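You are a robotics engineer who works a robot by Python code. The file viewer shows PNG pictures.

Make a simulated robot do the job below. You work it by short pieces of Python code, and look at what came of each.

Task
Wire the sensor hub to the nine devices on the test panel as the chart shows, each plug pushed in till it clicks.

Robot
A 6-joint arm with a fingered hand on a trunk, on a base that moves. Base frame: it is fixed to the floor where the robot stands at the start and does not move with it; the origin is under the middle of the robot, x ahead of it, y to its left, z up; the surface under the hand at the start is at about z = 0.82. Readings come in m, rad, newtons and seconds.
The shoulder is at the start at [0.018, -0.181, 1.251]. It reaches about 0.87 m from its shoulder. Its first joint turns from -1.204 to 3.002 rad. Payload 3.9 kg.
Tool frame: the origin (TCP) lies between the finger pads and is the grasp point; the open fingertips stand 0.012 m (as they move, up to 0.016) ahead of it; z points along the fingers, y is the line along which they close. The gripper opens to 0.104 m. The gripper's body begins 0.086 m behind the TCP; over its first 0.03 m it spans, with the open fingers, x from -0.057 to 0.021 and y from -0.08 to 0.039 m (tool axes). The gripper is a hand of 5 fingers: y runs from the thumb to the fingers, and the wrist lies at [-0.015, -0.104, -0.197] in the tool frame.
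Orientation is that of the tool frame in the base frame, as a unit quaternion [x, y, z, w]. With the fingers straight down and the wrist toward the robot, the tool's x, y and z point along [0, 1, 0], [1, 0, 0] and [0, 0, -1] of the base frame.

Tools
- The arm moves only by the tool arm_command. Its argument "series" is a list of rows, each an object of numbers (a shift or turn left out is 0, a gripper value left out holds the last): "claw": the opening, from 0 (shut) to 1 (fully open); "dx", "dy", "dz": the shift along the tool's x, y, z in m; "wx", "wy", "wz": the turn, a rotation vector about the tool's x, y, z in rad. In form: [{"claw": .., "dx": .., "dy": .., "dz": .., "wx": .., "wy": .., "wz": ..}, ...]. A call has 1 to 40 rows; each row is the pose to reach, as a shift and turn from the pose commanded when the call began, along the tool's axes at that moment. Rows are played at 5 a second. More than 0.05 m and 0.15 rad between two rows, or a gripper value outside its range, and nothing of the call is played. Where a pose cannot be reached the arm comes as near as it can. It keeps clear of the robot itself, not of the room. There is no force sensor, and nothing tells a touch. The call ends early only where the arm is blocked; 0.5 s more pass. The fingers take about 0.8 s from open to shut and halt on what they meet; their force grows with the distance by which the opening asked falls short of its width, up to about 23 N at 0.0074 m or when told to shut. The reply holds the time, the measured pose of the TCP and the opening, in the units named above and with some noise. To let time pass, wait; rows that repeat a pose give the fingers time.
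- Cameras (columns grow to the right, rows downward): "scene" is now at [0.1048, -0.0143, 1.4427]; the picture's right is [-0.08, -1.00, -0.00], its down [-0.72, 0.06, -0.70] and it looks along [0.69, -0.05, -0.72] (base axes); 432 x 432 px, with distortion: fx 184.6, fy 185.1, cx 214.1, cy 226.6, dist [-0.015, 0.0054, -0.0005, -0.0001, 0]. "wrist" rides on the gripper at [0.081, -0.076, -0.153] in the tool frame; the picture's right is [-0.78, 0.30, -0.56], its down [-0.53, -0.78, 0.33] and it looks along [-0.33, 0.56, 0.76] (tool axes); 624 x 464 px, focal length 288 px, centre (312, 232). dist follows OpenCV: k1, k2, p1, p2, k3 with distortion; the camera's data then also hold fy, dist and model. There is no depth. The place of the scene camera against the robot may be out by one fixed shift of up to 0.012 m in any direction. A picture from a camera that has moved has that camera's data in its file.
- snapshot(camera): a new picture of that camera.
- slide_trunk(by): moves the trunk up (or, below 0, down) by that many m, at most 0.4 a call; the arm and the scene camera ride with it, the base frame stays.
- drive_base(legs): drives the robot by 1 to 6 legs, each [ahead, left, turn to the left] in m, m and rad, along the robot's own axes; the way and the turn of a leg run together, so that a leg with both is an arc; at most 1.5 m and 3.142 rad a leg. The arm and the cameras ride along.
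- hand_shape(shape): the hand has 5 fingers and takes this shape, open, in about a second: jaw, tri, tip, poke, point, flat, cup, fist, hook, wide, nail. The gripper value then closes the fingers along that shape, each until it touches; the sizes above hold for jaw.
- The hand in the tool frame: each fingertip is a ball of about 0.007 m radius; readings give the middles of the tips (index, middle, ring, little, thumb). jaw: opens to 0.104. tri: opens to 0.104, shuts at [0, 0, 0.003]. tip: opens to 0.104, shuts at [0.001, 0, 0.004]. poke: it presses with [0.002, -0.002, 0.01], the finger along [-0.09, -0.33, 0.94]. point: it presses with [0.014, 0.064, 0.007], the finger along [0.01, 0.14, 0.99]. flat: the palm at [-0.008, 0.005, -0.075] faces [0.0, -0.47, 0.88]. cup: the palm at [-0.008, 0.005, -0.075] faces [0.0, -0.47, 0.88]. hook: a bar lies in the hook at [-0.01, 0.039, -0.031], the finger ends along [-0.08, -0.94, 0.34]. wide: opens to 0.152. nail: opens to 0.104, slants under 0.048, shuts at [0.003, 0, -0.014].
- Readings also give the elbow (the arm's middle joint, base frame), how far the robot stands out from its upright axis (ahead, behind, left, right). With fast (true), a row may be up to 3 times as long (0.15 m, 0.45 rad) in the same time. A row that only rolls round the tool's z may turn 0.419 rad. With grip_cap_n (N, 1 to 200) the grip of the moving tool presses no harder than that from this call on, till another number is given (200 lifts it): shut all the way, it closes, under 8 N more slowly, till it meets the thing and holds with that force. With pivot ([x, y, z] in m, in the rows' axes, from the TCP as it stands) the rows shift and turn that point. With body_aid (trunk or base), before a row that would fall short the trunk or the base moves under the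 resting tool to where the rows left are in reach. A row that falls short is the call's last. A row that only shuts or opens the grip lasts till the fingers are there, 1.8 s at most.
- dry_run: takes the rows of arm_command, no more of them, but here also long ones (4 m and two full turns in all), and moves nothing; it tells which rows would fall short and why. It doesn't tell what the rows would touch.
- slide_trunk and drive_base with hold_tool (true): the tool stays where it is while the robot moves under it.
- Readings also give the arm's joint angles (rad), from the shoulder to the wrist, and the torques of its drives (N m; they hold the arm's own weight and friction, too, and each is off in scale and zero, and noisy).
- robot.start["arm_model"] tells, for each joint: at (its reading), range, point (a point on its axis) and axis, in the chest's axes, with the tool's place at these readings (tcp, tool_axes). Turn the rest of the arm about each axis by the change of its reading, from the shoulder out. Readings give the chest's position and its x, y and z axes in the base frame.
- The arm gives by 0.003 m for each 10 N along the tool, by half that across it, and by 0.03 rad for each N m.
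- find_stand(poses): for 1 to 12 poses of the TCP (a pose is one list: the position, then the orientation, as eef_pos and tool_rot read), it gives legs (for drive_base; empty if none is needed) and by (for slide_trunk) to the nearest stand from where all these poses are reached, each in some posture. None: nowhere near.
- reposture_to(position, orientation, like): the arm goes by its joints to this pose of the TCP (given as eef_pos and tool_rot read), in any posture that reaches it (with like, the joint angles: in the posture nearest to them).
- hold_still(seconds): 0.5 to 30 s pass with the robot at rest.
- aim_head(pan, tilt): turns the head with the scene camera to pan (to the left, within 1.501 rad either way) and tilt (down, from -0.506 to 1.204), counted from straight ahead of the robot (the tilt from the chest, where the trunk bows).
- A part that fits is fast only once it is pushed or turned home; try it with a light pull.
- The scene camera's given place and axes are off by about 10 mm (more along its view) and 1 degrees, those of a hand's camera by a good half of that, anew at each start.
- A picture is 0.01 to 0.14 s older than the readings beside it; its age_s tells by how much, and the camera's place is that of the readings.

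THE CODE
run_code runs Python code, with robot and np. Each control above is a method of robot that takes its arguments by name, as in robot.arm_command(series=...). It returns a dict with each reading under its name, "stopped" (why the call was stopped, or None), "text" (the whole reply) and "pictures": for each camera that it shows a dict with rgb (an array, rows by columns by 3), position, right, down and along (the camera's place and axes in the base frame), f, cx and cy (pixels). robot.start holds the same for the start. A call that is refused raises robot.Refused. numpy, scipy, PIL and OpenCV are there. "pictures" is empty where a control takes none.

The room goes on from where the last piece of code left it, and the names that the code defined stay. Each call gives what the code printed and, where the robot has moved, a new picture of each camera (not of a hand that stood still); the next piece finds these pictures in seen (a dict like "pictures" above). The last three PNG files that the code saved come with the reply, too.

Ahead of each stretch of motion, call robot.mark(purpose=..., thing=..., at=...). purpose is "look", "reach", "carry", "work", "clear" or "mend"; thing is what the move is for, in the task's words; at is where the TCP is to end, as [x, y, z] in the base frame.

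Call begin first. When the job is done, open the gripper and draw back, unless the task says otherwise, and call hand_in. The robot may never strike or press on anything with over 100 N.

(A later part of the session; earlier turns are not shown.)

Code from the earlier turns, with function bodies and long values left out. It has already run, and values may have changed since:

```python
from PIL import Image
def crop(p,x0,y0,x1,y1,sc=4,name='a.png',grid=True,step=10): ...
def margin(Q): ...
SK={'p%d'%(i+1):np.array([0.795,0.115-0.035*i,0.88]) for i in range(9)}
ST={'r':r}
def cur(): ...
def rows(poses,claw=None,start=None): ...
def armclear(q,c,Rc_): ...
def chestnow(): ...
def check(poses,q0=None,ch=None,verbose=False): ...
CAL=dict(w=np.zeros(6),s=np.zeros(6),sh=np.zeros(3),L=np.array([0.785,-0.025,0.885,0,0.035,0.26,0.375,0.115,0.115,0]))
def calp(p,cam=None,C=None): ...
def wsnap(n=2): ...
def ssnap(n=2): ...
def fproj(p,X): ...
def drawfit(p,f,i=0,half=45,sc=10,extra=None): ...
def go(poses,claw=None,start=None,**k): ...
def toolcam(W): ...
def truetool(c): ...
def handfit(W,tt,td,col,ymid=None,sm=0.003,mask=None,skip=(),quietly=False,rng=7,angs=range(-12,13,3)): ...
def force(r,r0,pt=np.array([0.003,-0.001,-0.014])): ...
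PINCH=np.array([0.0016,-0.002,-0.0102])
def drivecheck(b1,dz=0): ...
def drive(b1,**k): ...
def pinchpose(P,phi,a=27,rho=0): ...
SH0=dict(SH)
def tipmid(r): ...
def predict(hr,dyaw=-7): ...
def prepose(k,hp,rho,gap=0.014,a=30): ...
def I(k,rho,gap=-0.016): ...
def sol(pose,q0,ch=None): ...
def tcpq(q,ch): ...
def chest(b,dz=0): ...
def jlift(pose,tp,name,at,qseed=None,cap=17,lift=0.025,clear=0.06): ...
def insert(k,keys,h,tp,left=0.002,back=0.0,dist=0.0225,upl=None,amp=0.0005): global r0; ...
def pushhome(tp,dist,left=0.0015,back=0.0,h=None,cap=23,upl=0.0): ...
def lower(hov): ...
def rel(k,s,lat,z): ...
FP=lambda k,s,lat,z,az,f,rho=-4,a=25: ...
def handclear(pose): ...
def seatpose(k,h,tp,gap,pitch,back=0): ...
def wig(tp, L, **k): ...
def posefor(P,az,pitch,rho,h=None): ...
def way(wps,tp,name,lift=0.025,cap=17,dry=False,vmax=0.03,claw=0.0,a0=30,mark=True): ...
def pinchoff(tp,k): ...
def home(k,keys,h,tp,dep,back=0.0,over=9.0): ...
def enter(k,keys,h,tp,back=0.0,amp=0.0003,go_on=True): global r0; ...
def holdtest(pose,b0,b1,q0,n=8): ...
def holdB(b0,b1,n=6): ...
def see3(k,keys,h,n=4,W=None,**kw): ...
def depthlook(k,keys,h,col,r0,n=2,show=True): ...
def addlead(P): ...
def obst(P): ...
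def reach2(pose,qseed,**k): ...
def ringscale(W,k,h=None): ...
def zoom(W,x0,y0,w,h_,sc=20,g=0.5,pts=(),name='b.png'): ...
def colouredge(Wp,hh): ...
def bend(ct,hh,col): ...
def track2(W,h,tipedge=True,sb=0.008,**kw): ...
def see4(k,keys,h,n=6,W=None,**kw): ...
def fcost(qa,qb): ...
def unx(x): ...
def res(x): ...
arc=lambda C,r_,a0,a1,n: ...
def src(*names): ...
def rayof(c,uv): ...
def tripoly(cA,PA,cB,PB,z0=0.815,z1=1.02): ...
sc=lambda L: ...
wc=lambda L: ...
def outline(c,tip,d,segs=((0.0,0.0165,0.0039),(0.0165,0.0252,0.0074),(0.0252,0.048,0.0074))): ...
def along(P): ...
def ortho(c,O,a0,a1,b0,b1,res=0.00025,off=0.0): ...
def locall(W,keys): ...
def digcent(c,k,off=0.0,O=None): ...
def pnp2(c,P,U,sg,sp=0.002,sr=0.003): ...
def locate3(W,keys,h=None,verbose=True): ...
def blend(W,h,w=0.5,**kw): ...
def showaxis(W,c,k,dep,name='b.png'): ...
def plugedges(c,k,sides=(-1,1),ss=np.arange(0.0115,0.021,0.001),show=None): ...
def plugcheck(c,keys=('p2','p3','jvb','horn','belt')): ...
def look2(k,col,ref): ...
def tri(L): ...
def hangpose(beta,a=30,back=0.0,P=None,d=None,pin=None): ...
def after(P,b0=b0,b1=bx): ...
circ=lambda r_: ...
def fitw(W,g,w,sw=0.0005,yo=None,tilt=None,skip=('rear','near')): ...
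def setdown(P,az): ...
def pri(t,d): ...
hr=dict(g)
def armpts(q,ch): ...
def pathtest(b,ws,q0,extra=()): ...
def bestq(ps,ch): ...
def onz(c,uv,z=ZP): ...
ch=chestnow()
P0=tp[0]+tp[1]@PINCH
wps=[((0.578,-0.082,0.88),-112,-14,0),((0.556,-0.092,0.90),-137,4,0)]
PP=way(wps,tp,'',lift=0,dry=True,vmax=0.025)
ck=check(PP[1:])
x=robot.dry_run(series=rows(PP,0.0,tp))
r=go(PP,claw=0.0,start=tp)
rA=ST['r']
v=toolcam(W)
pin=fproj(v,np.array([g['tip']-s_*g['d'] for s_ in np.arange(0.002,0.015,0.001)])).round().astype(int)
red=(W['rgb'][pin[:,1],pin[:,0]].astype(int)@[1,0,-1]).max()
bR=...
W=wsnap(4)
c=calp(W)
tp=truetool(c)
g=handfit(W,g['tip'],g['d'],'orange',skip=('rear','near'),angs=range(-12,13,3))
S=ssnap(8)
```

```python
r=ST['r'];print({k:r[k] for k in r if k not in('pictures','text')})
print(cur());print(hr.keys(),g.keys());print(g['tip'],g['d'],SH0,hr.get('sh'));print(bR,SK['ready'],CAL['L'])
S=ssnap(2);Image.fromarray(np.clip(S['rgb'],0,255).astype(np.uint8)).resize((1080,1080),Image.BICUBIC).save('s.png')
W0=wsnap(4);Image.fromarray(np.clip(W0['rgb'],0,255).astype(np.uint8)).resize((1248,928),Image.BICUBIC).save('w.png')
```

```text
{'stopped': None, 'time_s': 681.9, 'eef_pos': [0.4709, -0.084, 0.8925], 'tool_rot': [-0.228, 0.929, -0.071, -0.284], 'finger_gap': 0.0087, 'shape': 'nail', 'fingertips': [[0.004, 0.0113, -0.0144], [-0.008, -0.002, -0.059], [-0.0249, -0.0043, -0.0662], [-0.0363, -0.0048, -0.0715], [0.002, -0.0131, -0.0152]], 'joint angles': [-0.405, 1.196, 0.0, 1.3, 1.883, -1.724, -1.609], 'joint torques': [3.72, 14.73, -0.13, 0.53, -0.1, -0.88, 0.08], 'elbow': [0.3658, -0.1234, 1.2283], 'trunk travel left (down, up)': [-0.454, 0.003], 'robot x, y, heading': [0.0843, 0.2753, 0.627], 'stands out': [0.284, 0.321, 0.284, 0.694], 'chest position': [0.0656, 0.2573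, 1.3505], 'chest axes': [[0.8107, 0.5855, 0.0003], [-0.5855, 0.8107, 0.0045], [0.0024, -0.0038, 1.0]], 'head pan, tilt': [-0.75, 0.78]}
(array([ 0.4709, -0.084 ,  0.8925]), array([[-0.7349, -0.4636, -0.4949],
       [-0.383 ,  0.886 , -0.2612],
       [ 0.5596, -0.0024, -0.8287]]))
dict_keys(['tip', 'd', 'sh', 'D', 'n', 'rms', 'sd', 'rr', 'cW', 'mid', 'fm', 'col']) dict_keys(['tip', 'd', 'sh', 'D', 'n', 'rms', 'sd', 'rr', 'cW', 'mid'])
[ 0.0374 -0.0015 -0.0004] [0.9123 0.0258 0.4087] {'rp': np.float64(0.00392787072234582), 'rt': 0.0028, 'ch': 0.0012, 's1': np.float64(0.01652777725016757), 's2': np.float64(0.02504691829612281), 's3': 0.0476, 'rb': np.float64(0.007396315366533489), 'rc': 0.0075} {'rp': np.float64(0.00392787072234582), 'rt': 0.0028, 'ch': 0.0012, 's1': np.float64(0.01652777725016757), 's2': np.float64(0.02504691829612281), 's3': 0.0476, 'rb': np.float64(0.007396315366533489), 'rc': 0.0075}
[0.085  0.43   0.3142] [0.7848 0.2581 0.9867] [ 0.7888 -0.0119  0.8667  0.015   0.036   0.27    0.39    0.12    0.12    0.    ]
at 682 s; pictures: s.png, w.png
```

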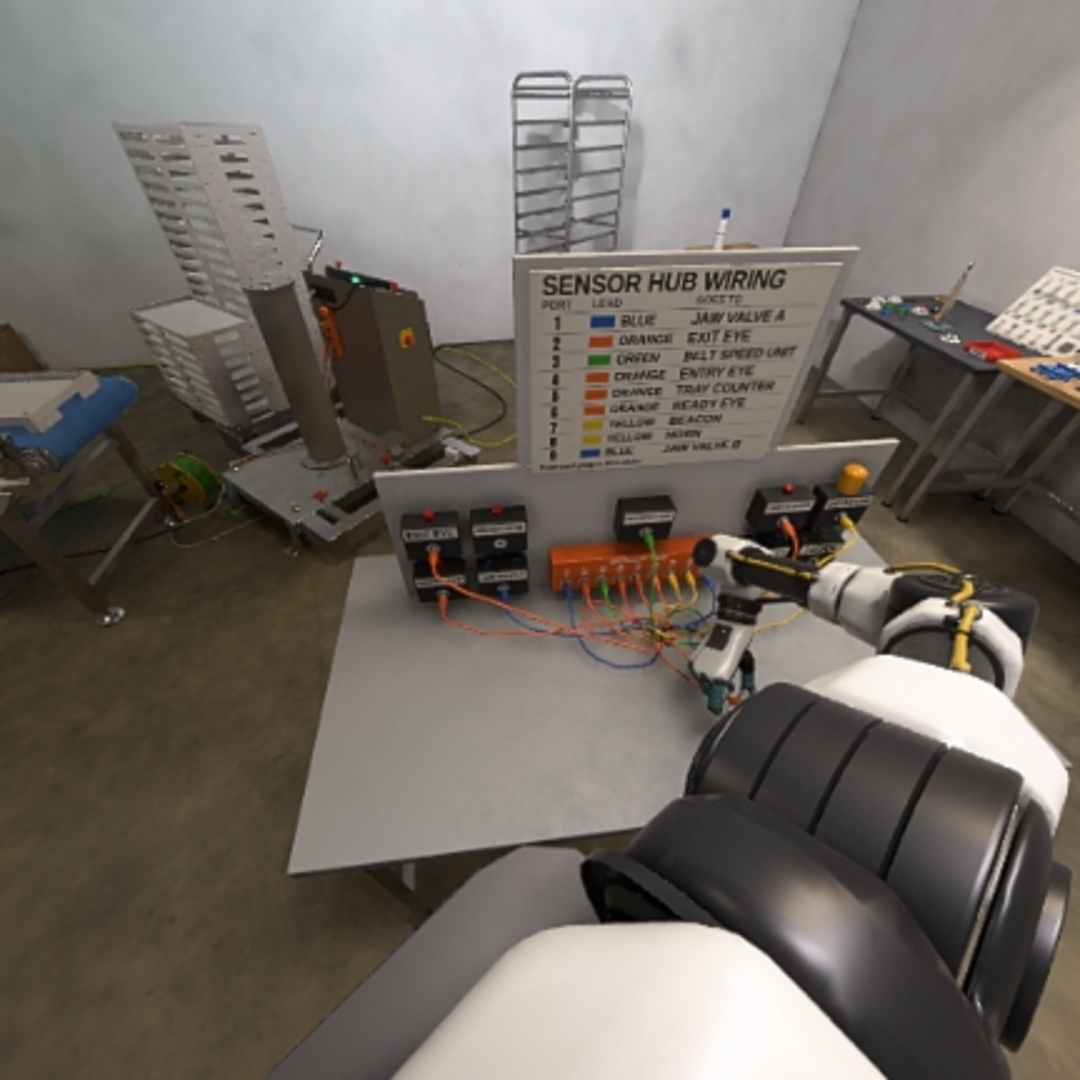

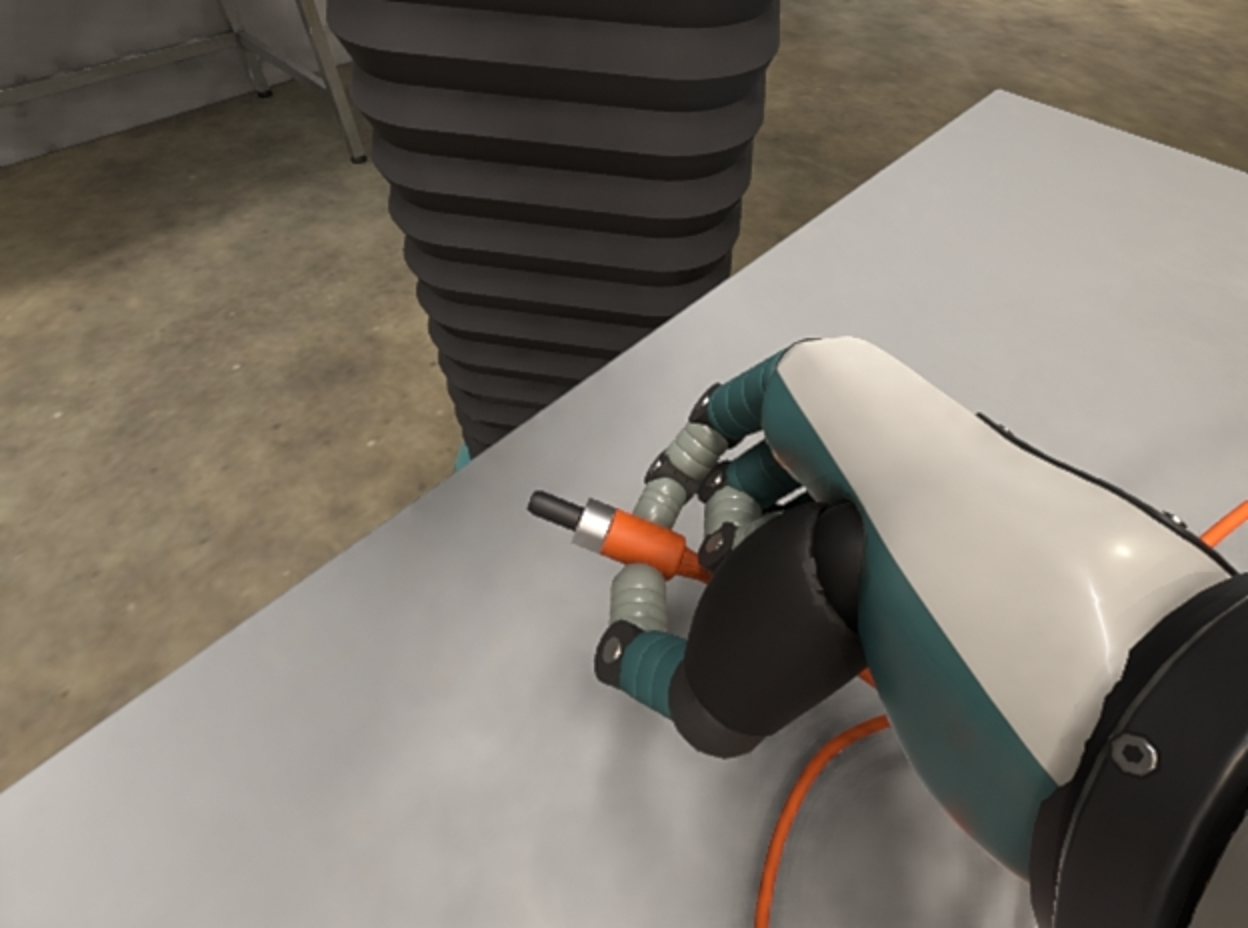

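```python
hrOB=hr
g=handfit(W0,g['tip'],g['d'],'orange')
hr=dict(g,cW=toolcam(W0),fm=tipmid(W0['rd']),col='orange',sh=dict(SH0));hp=predict(hr,-2)
print(hp['tip'],hp['d'],tipmid(W0['rd']))
leg,cl,xm=drivecheck(bR);print(leg)
ch=chest(bR,0.1);print(ch[0],chestnow()[0])
q=np.array(ST['r']['joint angles'])
P0=tcpq(q,ch);print(P0[0])
wps=[((0.40,0.02,0.94),160,4,0),((0.48,0.12,0.965),135,14,8),((0.53,0.19,0.985),116,10,8),((0.585,0.25,1.0),98,5,12),((0.63,0.275,1.0),55,0,16),((0.69,0.265,0.99),15,0,20)]
Q=[q]
for w in wps:
    pose=pinchpose(w[0],w[1],30+w[2],w[3]);qq,ok=sol(pose,Q[-1],ch);print(w,ok,qq.round(2),margin(qq).round(2),np.round(armclear(qq,*ch),3));Q.append(qq)
for rho in (15,20,25,30):
    for gap in(0.032,0.005,-0.018):
        pose=prepose('ready',hp,rho,gap);qq,ok=sol(pose,Q[-1],ch);print(rho,gap,ok,qq.round(2),margin(qq).round(2),np.round(armclear(qq,*ch),3),handclear(pose).min())
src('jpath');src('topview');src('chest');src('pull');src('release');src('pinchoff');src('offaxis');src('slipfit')
```

```text
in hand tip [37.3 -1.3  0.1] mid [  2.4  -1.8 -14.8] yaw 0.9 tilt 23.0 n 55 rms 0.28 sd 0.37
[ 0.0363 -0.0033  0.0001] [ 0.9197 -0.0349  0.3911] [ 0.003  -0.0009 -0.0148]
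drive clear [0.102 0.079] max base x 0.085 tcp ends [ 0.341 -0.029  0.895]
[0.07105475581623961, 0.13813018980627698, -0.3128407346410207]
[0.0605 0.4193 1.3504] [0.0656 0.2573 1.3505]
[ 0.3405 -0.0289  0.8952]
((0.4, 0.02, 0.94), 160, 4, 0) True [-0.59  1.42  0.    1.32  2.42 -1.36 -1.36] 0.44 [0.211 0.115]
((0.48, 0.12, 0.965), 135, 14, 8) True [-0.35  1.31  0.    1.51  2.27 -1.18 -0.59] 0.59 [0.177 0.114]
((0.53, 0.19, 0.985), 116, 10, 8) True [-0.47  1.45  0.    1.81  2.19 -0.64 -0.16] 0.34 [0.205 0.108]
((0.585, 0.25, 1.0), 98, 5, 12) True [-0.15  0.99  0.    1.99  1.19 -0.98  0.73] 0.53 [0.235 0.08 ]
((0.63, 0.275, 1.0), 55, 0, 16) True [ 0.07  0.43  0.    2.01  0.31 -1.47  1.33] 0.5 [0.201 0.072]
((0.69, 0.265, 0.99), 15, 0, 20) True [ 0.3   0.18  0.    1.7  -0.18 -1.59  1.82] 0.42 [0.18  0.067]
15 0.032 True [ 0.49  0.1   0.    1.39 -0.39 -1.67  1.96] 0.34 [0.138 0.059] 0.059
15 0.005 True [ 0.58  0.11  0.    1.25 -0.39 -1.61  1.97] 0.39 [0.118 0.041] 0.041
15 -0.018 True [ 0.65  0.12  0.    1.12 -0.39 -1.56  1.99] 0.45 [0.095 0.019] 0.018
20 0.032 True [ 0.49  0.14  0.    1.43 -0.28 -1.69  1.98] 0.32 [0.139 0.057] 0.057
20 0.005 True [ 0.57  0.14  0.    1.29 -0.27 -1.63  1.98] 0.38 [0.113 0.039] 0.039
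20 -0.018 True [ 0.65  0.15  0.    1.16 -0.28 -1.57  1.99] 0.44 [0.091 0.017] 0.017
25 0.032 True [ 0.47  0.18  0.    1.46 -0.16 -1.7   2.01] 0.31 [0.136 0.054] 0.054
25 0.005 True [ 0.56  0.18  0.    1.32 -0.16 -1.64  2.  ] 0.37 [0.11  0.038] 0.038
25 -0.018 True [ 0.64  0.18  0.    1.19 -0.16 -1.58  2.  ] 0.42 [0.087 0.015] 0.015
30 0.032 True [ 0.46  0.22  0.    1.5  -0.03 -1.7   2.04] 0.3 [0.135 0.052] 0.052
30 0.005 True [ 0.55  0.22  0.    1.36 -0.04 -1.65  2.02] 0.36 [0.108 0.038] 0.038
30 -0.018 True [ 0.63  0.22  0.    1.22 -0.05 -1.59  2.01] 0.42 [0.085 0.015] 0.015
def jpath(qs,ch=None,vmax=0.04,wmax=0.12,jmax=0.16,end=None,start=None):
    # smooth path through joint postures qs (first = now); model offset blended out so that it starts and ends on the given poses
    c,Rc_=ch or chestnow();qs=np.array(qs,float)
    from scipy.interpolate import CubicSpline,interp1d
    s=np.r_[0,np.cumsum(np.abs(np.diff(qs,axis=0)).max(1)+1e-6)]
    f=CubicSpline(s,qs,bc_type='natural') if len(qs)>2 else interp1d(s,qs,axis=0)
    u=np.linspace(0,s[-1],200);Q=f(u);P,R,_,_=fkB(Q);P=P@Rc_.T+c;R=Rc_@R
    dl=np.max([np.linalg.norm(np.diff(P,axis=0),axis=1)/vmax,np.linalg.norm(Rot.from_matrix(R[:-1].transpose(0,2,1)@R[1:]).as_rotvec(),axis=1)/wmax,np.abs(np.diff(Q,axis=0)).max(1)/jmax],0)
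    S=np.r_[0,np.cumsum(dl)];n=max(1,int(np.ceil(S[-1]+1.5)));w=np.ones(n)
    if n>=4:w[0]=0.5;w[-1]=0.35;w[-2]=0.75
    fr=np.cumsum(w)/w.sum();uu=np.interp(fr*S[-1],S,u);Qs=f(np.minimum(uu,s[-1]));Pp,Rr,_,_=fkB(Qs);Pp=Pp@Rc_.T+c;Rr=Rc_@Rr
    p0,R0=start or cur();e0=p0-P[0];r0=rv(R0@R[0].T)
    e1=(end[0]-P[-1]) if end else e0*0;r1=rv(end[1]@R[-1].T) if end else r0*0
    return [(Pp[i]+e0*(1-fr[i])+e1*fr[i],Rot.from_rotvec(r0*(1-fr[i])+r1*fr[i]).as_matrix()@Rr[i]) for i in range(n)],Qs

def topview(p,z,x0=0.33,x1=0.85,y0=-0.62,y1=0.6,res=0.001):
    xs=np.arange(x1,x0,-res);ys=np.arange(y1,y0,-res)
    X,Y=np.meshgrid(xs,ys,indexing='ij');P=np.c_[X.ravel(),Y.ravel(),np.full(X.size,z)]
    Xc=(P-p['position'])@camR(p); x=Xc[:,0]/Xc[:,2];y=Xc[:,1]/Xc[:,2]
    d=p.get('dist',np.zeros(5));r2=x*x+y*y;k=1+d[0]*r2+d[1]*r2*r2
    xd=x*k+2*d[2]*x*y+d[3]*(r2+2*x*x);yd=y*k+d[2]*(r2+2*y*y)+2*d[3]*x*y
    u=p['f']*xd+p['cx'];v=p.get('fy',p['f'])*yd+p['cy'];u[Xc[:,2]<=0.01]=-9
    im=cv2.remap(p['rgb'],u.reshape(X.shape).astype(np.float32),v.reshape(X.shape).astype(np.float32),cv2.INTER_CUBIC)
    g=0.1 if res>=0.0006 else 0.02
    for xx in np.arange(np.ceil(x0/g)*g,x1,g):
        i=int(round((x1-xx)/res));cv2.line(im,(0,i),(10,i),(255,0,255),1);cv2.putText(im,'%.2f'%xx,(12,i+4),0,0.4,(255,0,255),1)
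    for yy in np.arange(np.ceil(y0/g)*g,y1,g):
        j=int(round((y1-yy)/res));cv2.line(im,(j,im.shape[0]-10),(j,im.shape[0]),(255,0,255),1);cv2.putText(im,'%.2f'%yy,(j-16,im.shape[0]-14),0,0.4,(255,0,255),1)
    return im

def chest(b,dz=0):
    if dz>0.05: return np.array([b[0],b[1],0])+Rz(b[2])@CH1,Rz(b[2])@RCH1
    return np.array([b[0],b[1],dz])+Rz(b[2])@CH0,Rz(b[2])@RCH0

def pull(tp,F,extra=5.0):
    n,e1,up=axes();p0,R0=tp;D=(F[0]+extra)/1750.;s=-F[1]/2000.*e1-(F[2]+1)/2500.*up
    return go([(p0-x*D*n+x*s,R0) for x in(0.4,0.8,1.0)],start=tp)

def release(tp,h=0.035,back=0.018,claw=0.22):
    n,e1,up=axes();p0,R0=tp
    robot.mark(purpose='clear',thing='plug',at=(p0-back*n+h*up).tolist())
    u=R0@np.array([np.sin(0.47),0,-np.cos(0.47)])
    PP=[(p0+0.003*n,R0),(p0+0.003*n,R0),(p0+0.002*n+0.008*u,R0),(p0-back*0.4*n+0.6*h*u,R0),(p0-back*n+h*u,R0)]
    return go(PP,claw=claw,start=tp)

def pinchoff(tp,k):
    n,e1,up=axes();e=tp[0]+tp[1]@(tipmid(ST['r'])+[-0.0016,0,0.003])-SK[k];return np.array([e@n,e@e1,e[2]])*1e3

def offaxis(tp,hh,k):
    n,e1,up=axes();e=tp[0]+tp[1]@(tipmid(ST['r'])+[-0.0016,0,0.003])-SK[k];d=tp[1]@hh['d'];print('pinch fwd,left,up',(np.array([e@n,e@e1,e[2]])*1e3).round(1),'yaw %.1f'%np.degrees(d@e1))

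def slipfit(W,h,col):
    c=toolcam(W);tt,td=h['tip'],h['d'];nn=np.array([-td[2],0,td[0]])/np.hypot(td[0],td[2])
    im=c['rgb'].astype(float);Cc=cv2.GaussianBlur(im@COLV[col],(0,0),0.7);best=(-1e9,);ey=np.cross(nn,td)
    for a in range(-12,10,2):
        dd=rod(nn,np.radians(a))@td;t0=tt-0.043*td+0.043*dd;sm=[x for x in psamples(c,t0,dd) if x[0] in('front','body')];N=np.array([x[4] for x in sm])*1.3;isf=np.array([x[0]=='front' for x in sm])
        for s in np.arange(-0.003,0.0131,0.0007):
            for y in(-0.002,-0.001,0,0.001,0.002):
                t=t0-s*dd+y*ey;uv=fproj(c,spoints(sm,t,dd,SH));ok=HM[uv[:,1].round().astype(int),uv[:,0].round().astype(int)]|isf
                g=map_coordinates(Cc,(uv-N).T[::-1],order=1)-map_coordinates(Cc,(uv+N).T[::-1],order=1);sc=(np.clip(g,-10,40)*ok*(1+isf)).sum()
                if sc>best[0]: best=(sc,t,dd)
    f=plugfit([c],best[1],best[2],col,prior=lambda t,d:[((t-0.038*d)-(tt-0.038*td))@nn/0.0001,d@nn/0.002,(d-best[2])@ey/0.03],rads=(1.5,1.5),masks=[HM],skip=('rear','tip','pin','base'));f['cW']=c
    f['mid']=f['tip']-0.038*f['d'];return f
at 682 s; pictures: none, as the robot has not moved
```

```python
rB=ST['r']
robot.mark(purpose='carry',thing='orange plug of the port 6 lead, to the ready eye',at=[0.341,-0.029,0.895])
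r=drive(bR)
print(force(ST['r'],rB))
W0=wsnap(4);g2=handfit(W0,g['tip'],g['d'],'orange');print(force(W0['rd'],rB))
S=ssnap(4)
Image.fromarray(np.clip(S['rgb'],0,255).astype(np.uint8)).crop((100,130,400,400)).resize((1200,1080),Image.BICUBIC).save('s.png')
Image.fromarray(np.clip(W0['rgb'],0,255).astype(np.uint8)).resize((1248,928),Image.BICUBIC).save('w.png')
```

```text
drive clear [0.102 0.079] max base x 0.085 tcp ends [ 0.341 -0.029  0.895]
t 683.8 stop None p [0.3394, -0.0303, 0.8934] gap 0.0087 q [-0.41, 1.197, 0.0, 1.307, 1.885, -1.721, -1.606] base [0.0895, 0.4301, 0.308]
(array([-0. , -0.3, -0.3]), array([ 0.43, -0.33, -0.34, -0.  ,  0.02,  0.05]))
in hand tip [33.4  2.5  6.8] mid [  0.3  -0.  -11.8] yaw 3.9 tilt 29.4 n 41 rms 0.34 sd 1.38
(array([-0. , -0.3, -0.3]), array([ 0.43, -0.33, -0.34, -0.  ,  0.02,  0.05]))
at 684 s; pictures: scene, wrist, s.png, w.png
```

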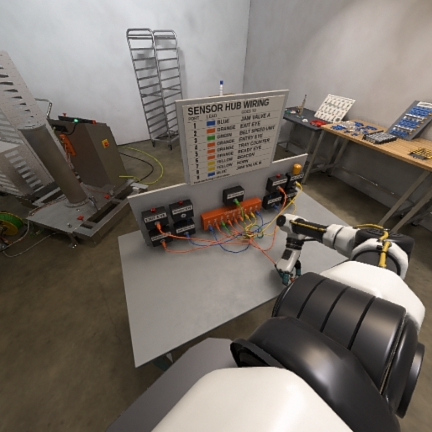

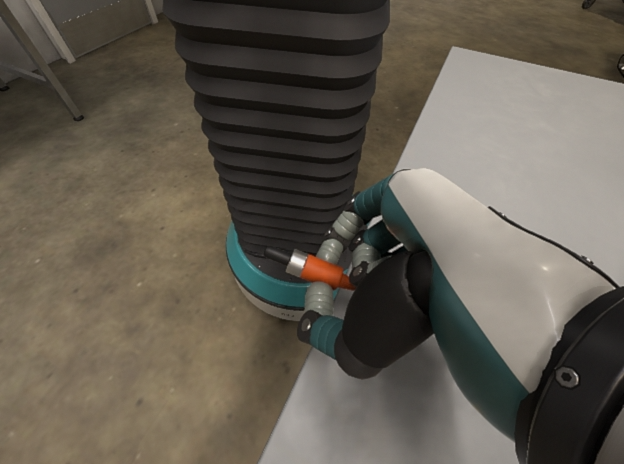

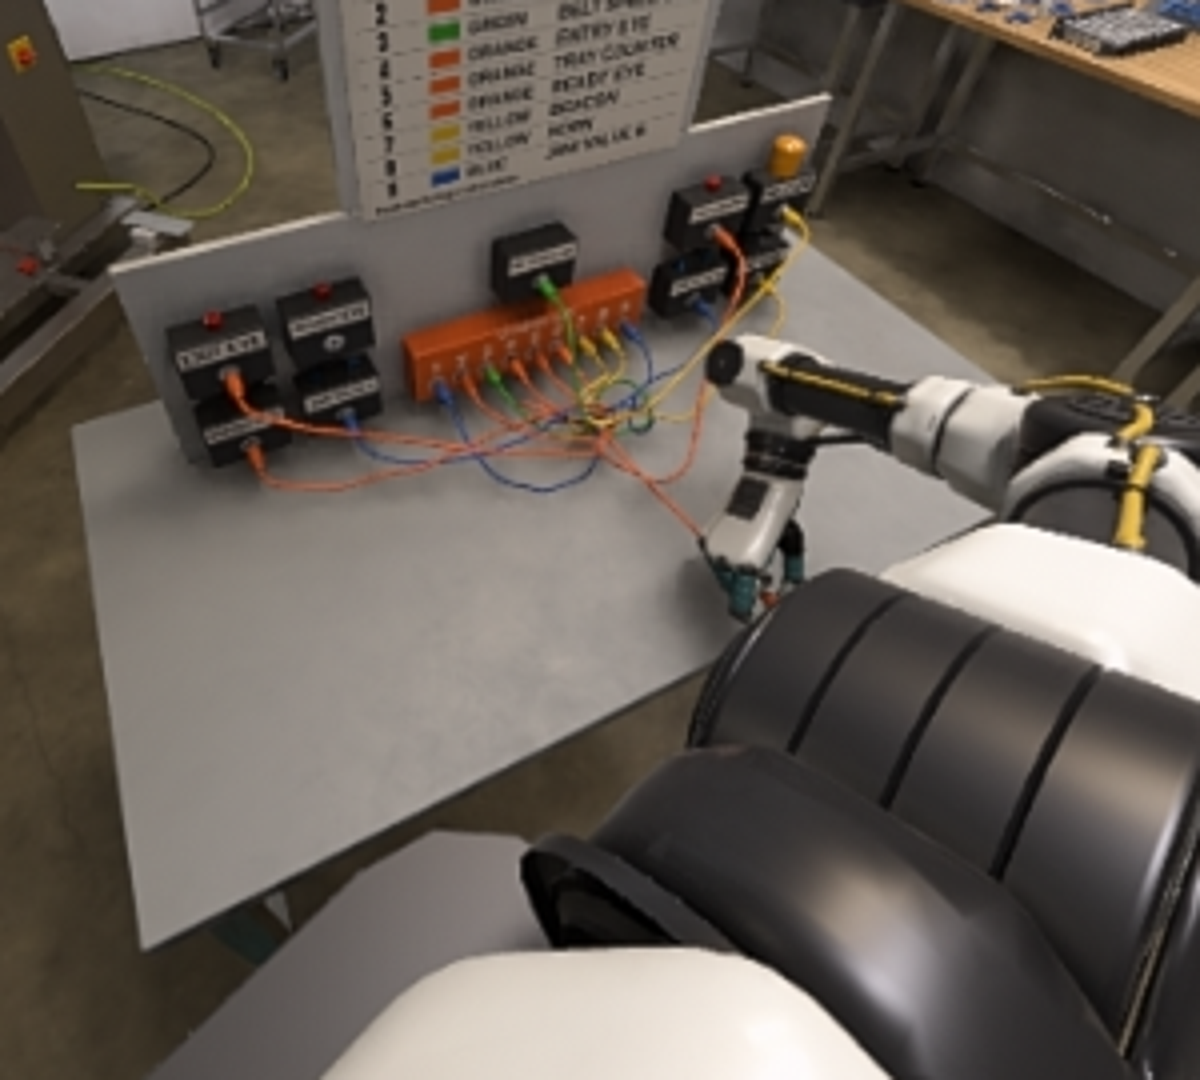

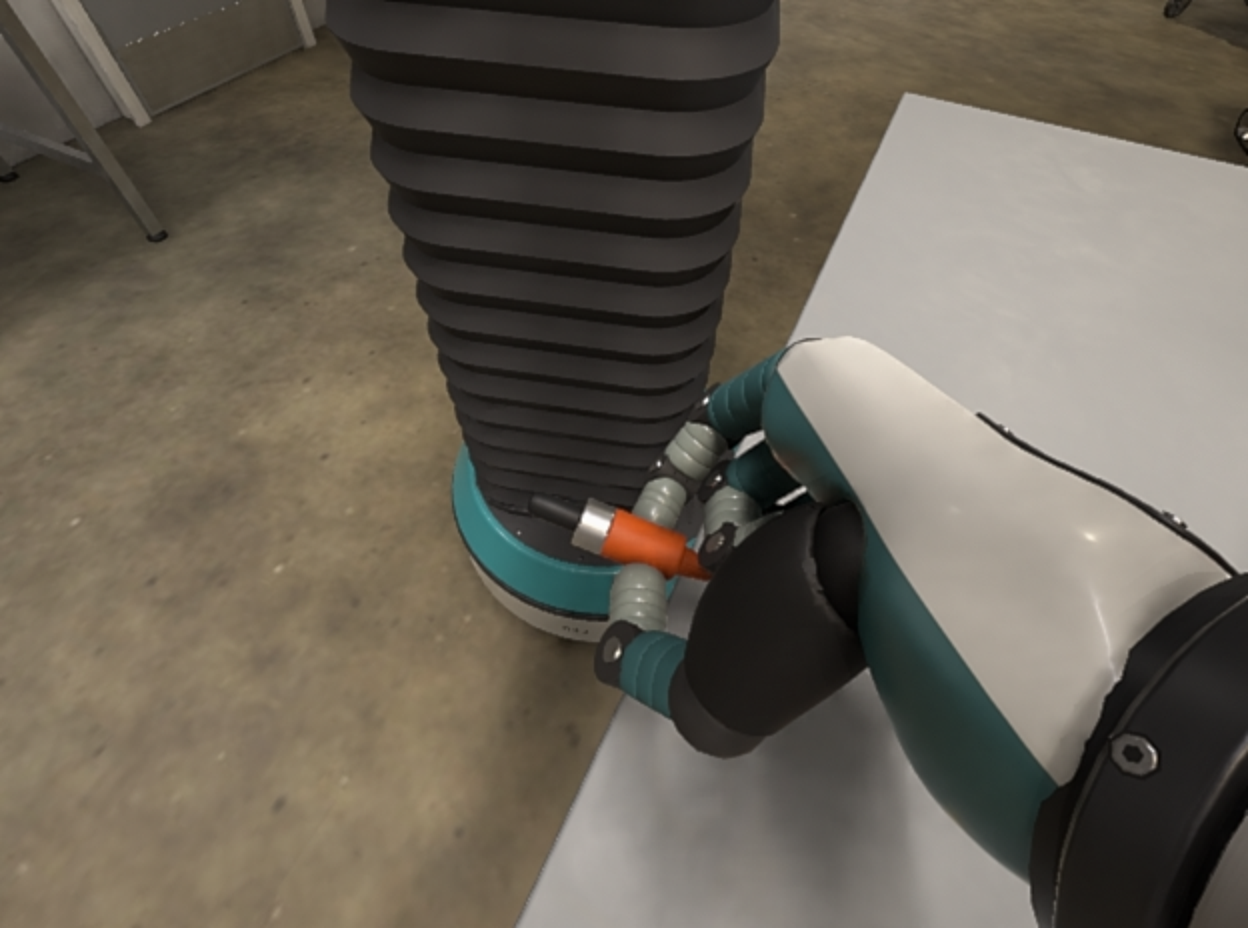

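```python
S=ssnap(10)
im=np.clip(S['rgb'],0,255).astype(np.uint8)
Image.fromarray(im).crop((190,195,300,285)).resize((1320,1080),Image.BICUBIC).save('s.png')
tp=cur()
wpsA=[((0.40,0.03,0.935),160,4,0),((0.48,0.125,0.965),135,14,8),((0.53,0.19,0.985),116,10,8),((0.585,0.25,1.0),98,5,12)]
wpsB=[((0.63,0.275,1.0),55,0,16),((0.68,0.265,0.99),15,0,20),prepose('ready',hp,22,0.032)]
PP=way(wpsA+wpsB,tp,'x',lift=0,dry=True)
ex=np.array([0.645,-0.05,0.84])
for p,R in PP:
    d=R@hr['d'];b=p+R@(hr['tip']-0.062*hr['d']);v=ex-b
    print(p.round(3),'az %.0f pitch %.0f'%(np.degrees(np.arctan2(d[1],d[0])),np.degrees(np.arcsin(d[2]))),'L %.3f'%np.linalg.norm(v),'angle of lead %.0f'%np.degrees(np.arccos(-d@v/np.linalg.norm(v))),'lead dir in tool',(R.T@v/np.linalg.norm(v)).round(2))
```

```text
34 {'ok': True, 'marg': np.float64(0.31), 'step': np.float64(0.17), 'arm': np.float64(0.138), 'hand': np.float64(0.056), 'q': array([ 0.49,  0.15,  0.  ,  1.44, -0.23, -1.69,  1.99])} q2max 1.42
[ 0.345 -0.024  0.897] az -175 pitch 10 L 0.279 angle of lead 11 lead dir in tool [-0.92 -0.2  -0.33]
[ 0.359 -0.009  0.904] az 178 pitch 10 L 0.270 angle of lead 9 lead dir in tool [-0.95 -0.12 -0.28]
[0.374 0.006 0.911] az 170 pitch 9 L 0.260 angle of lead 9 lead dir in tool [-0.97 -0.05 -0.24]
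[0.39  0.022 0.919] az 163 pitch 10 L 0.252 angle of lead 11 lead dir in tool [-0.98  0.01 -0.22]
[0.406 0.04  0.927] az 156 pitch 12 L 0.245 angle of lead 12 lead dir in tool [-0.98  0.06 -0.21]
[0.421 0.06  0.935] az 149 pitch 15 L 0.242 angle of lead 11 lead dir in tool [-0.97  0.07 -0.23]
[0.435 0.08  0.942] az 144 pitch 19 L 0.241 angle of lead 9 lead dir in tool [-0.96  0.07 -0.27]
[0.45  0.099 0.947] az 139 pitch 21 L 0.241 angle of lead 8 lead dir in tool [-0.96  0.05 -0.29]
[0.469 0.119 0.952] az 134 pitch 21 L 0.243 angle of lead 8 lead dir in tool [-0.96  0.04 -0.28]
[0.49  0.139 0.958] az 127 pitch 20 L 0.246 angle of lead 10 lead dir in tool [-0.97  0.04 -0.23]
[0.508 0.157 0.964] az 122 pitch 18 L 0.253 angle of lead 13 lead dir in tool [-0.98  0.05 -0.19]
[0.521 0.176 0.969] az 117 pitch 17 L 0.264 angle of lead 14 lead dir in tool [-0.98  0.06 -0.17]
[0.532 0.198 0.976] az 112 pitch 17 L 0.281 angle of lead 14 lead dir in tool [-0.98  0.06 -0.17]
[0.539 0.216 0.983] az 109 pitch 17 L 0.295 angle of lead 13 lead dir in tool [-0.98  0.06 -0.19]
[0.547 0.228 0.988] az 107 pitch 18 L 0.306 angle of lead 13 lead dir in tool [-0.98  0.06 -0.19]
[0.555 0.236 0.991] az 105 pitch 17 L 0.312 angle of lead 13 lead dir in tool [-0.98  0.06 -0.18]
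[0.564 0.242 0.992] az 103 pitch 16 L 0.315 angle of lead 15 lead dir in tool [-0.98  0.07 -0.16]
[0.574 0.247 0.991] az 99 pitch 14 L 0.317 angle of lead 16 lead dir in tool [-0.98  0.1  -0.14]
[0.584 0.252 0.99 ] az 95 pitch 12 L 0.320 angle of lead 19 lead dir in tool [-0.98  0.14 -0.12]
[0.592 0.259 0.989] az 91 pitch 10 L 0.326 angle of lead 21 lead dir in tool [-0.97  0.2  -0.1 ]
[0.599 0.267 0.989] az 85 pitch 8 L 0.333 angle of lead 24 lead dir in tool [-0.96  0.28 -0.09]
[0.605 0.274 0.99 ] az 79 pitch 7 L 0.339 angle of lead 29 lead dir in tool [-0.93  0.37 -0.08]
[0.612 0.278 0.99 ] az 71 pitch 6 L 0.343 angle of lead 33 lead dir in tool [-0.88  0.46 -0.08]
[0.62  0.279 0.991] az 64 pitch 6 L 0.345 angle of lead 38 lead dir in tool [-0.83  0.55 -0.08]
[0.627 0.279 0.99 ] az 56 pitch 6 L 0.345 angle of lead 43 lead dir in tool [-0.77  0.64 -0.08]
[0.636 0.277 0.989] az 49 pitch 7 L 0.344 angle of lead 48 lead dir in tool [-0.7   0.71 -0.08]
[0.644 0.275 0.988] az 42 pitch 7 L 0.344 angle of lead 54 lead dir in tool [-0.62  0.78 -0.08]
[0.652 0.273 0.987] az 34 pitch 7 L 0.343 angle of lead 59 lead dir in tool [-0.54  0.84 -0.07]
[0.661 0.27  0.985] az 27 pitch 7 L 0.342 angle of lead 64 lead dir in tool [-0.46  0.89 -0.06]
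[0.671 0.269 0.983] az 19 pitch 7 L 0.343 angle of lead 70 lead dir in tool [-0.37  0.93 -0.04]
[0.683 0.267 0.98 ] az 12 pitch 6 L 0.343 angle of lead 75 lead dir in tool [-0.29  0.96 -0.03]
[0.7   0.265 0.976] az 5 pitch 4 L 0.344 angle of lead 80 lead dir in tool [-0.21  0.98 -0.01]
[0.713 0.262 0.973] az 0 pitch 1 L 0.344 angle of lead 83 lead dir in tool [-0.16  0.99  0.  ]
[0.719 0.26  0.973] az -2 pitch -1 L 0.344 angle of lead 84 lead dir in tool [-0.13  0.99  0.01]
at 684 s; pictures: s.png
```

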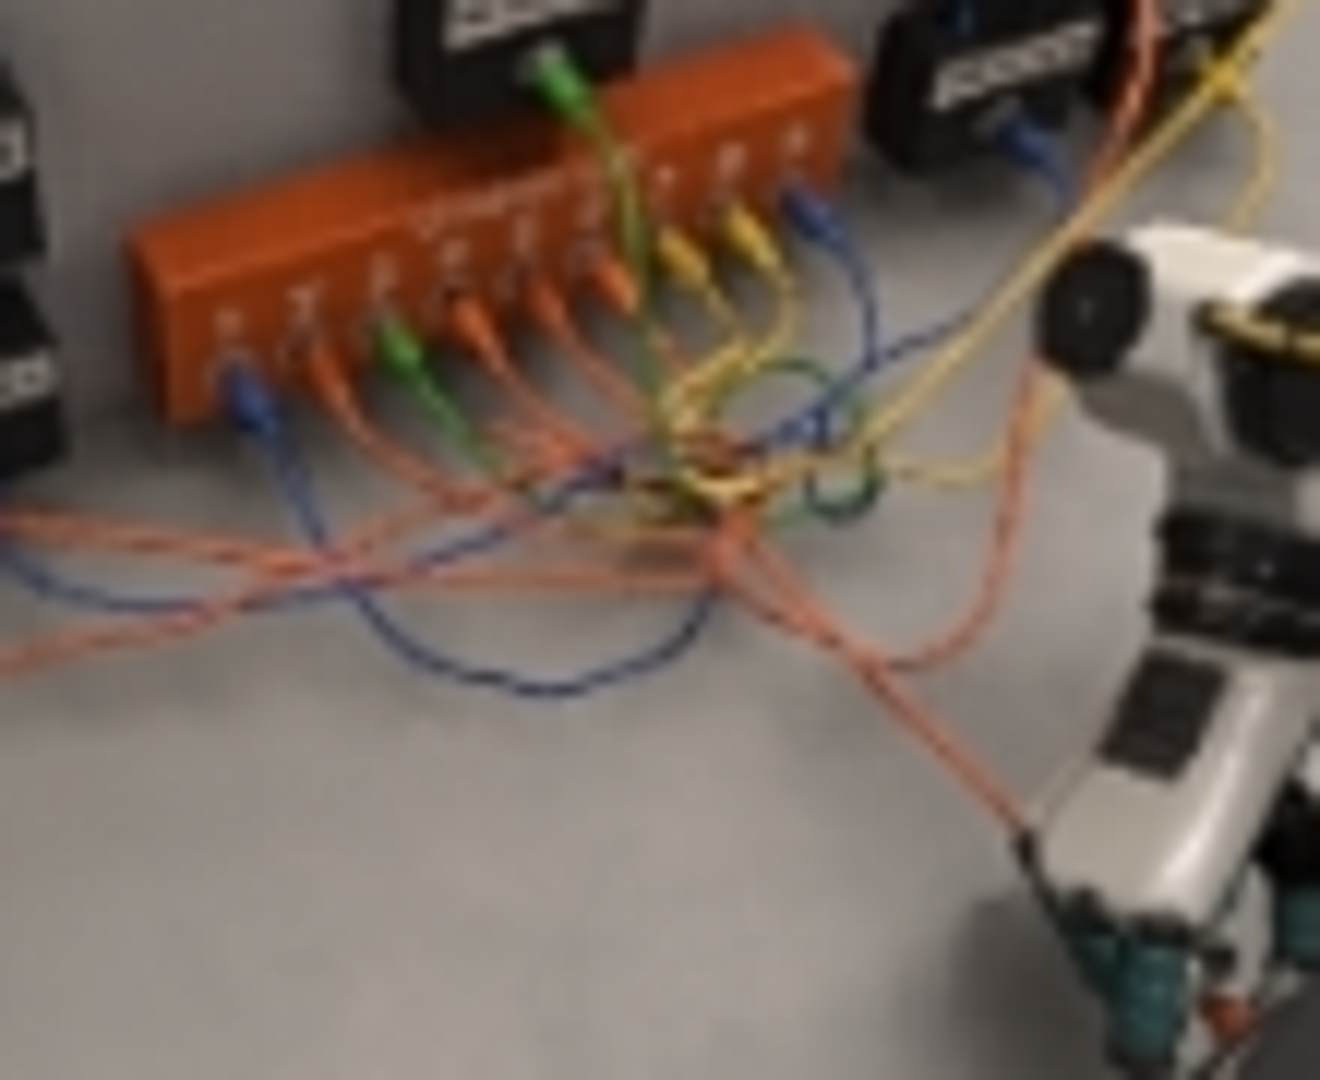

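```python
wpsA=[((0.40,0.045,0.935),158,4,0),((0.465,0.14,0.965),134,14,8),((0.52,0.21,0.985),116,10,8),((0.575,0.29,1.0),96,6,12)]
PP=way(wpsA,tp,'x',lift=0,dry=True)
for p,R in PP:
    d=R@hr['d'];b=p+R@(hr['tip']-0.062*hr['d']);v=ex-b
    print(p.round(3),'az %.0f pitch %.0f'%(np.degrees(np.arctan2(d[1],d[0])),np.degrees(np.arcsin(d[2]))),'L %.3f'%np.linalg.norm(v),'angle of lead %.0f'%np.degrees(np.arccos(-d@v/np.linalg.norm(v))))
print(robot.dry_run(series=rows(PP,0.0,tp))['text'])
check(PP,verbose=True)
```

```text
21 {'ok': True, 'marg': np.float64(0.25), 'step': np.float64(0.19), 'arm': np.float64(0.188), 'hand': np.float64(0.078), 'q': array([-0.11,  0.8 ,  0.  ,  2.06,  1.  , -1.11,  0.81])} q2max 1.44
[ 0.345 -0.023  0.896] az -175 pitch 10 L 0.280 angle of lead 11
[ 0.357 -0.007  0.903] az 178 pitch 9 L 0.271 angle of lead 9
[0.371 0.011 0.911] az 171 pitch 9 L 0.263 angle of lead 10
[0.386 0.029 0.918] az 163 pitch 10 L 0.257 angle of lead 10
[0.4   0.049 0.925] az 156 pitch 11 L 0.252 angle of lead 11
[0.414 0.071 0.933] az 149 pitch 14 L 0.252 angle of lead 10
[0.427 0.094 0.941] az 143 pitch 18 L 0.254 angle of lead 8
[0.44  0.114 0.948] az 138 pitch 20 L 0.258 angle of lead 7
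[0.454 0.134 0.953] az 133 pitch 21 L 0.261 angle of lead 6
[0.471 0.152 0.957] az 127 pitch 20 L 0.265 angle of lead 8
[0.49  0.171 0.961] az 122 pitch 18 L 0.271 angle of lead 10
[0.507 0.192 0.967] az 116 pitch 17 L 0.281 angle of lead 12
[0.519 0.214 0.975] az 113 pitch 17 L 0.298 angle of lead 12
[0.526 0.236 0.984] az 110 pitch 18 L 0.316 angle of lead 11
[0.53  0.254 0.991] az 109 pitch 19 L 0.333 angle of lead 9
[0.535 0.266 0.994] az 108 pitch 19 L 0.343 angle of lead 9
[0.541 0.275 0.995] az 106 pitch 18 L 0.349 angle of lead 9
[0.55  0.282 0.993] az 103 pitch 17 L 0.353 angle of lead 11
[0.561 0.288 0.991] az 98 pitch 15 L 0.355 angle of lead 13
[0.57  0.293 0.99 ] az 94 pitch 13 L 0.358 angle of lead 15
[0.575 0.295 0.991] az 92 pitch 12 L 0.359 angle of lead 17
every row is in reach
fingertips at the last pose, as now bent (base frame): [[0.589, 0.289, 1.0], [0.586, 0.252, 1.032], [0.585, 0.234, 1.028], [0.585, 0.221, 1.025], [0.566, 0.284, 1.005]]
True [ 0.345 -0.023  0.896] [-0.41  1.21  0.    1.29  1.93 -1.69 -1.58] [0.315 0.044 0.185 0.081]
True [ 0.357 -0.007  0.903] [-0.47  1.27  0.    1.32  2.08 -1.58 -1.52] [0.432 0.148 0.194 0.089]
True [0.371 0.011 0.911] [-0.52  1.33  0.    1.34  2.21 -1.47 -1.45] [0.542 0.134 0.201 0.097]
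True [0.386 0.029 0.918] [-0.56  1.38  0.    1.37  2.33 -1.37 -1.37] [0.537 0.114 0.207 0.103]
True [0.4   0.049 0.925] [-0.58  1.41  0.    1.39  2.41 -1.29 -1.27] [0.451 0.099 0.208 0.109]
True [0.414 0.071 0.933] [-0.57  1.42  0.    1.43  2.46 -1.23 -1.14] [0.405 0.13  0.207 0.113]
True [0.427 0.094 0.941] [-0.54  1.41  0.    1.47  2.46 -1.19 -0.99] [0.405 0.154 0.2   0.117]
True [0.44  0.114 0.948] [-0.5   1.39  0.    1.51  2.43 -1.15 -0.84] [0.436 0.154 0.193 0.12 ]
True [0.454 0.134 0.953] [-0.47  1.38  0.    1.57  2.38 -1.09 -0.68] [0.485 0.155 0.188 0.123]
True [0.471 0.152 0.957] [-0.45  1.39  0.    1.64  2.32 -1.   -0.53] [0.543 0.155 0.188 0.125]
True [0.49  0.171 0.961] [-0.45  1.4   0.    1.72  2.25 -0.86 -0.37] [0.565 0.157 0.194 0.123]
True [0.507 0.192 0.967] [-0.47  1.42  0.    1.81  2.18 -0.72 -0.21] [0.42  0.156 0.204 0.117]
True [0.519 0.214 0.975] [-0.47  1.43  0.    1.89  2.08 -0.6  -0.06] [0.301 0.155 0.215 0.114]
True [0.526 0.236 0.984] [-0.46  1.4   0.    1.95  1.95 -0.55  0.09] [0.247 0.153 0.226 0.115]
True [0.53  0.254 0.991] [-0.42  1.33  0.    2.    1.8  -0.56  0.24] [0.265 0.15  0.234 0.117]
True [0.535 0.266 0.994] [-0.37  1.24  0.    2.03  1.65 -0.63  0.37] [0.33  0.154 0.24  0.115]
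True [0.541 0.275 0.995] [-0.31  1.15  0.    2.04  1.49 -0.73  0.49] [0.425 0.157 0.245 0.109]
True [0.55  0.282 0.993] [-0.25  1.04  0.    2.05  1.33 -0.84  0.59] [0.461 0.158 0.246 0.1  ]
True [0.561 0.288 0.991] [-0.18  0.93  0.    2.06  1.18 -0.97  0.7 ] [0.457 0.158 0.246 0.09 ]
True [0.57  0.293 0.99 ] [-0.13  0.84  0.    2.06  1.06 -1.06  0.78] [0.455 0.119 0.247 0.082]
True [0.575 0.295 0.991] [-0.11  0.8   0.    2.06  1.   -1.11  0.81] [0.454 0.055 0.247 0.078]
at 684 s; pictures: scene, wrist
```

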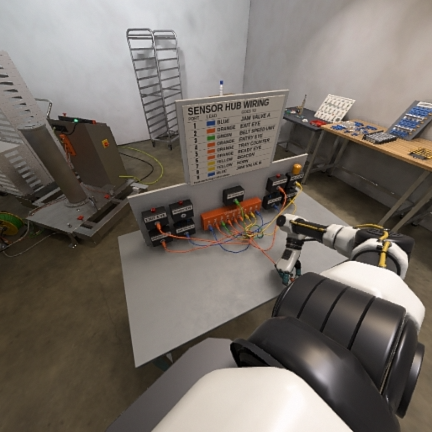

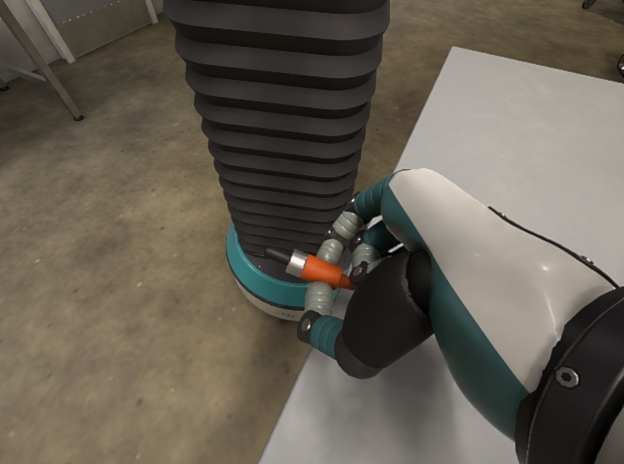

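```python
robot.mark(purpose='carry',thing='orange plug of the port 6 lead, to the ready eye',at=prepose('ready',hp,22,0.032)[0].tolist())
r=way(wpsA,tp,'x',lift=0,cap=17,mark=False)
print(r['fingertips'])
W0=wsnap(4);g2=handfit(W0,g['tip'],g['d'],'orange')
S=ssnap(6)
Image.fromarray(np.clip(S['rgb'],0,255).astype(np.uint8)).crop((120,160,320,330)).resize((1200,1020),Image.BICUBIC).save('s.png')
Image.fromarray(np.clip(W0['rgb'],0,255).astype(np.uint8)).resize((1248,928),Image.BICUBIC).save('w.png')
```

```text
21 {'ok': True, 'marg': np.float64(0.25), 'step': np.float64(0.19), 'arm': np.float64(0.188), 'hand': np.float64(0.078), 'q': array([-0.11,  0.8 ,  0.  ,  2.06,  1.  , -1.11,  0.81])} q2max 1.44
go n=21 err mm [0.1 4.2 0.5] rot [ 3. -6.  2.] t 689.2 stop None p [0.5745, 0.2905, 0.9901] gap 0.008 q [-0.12, 0.82, 0.0, 2.07, 1.009, -1.094, 0.824] base [0.0895, 0.43, 0.308]
[[0.0041, 0.0105, -0.0138], [-0.008, -0.002, -0.059], [-0.0249, -0.0043, -0.0662], [-0.0363, -0.0048, -0.0715], [0.0023, -0.0137, -0.0144]]
in hand tip [37.6 -2.3 -0.7] mid [  2.4  -2.6 -14.9] yaw 0.4 tilt 21.9 n 55 rms 0.26 sd 0.36
at 689 s; pictures: scene, wrist, s.png, w.png
```

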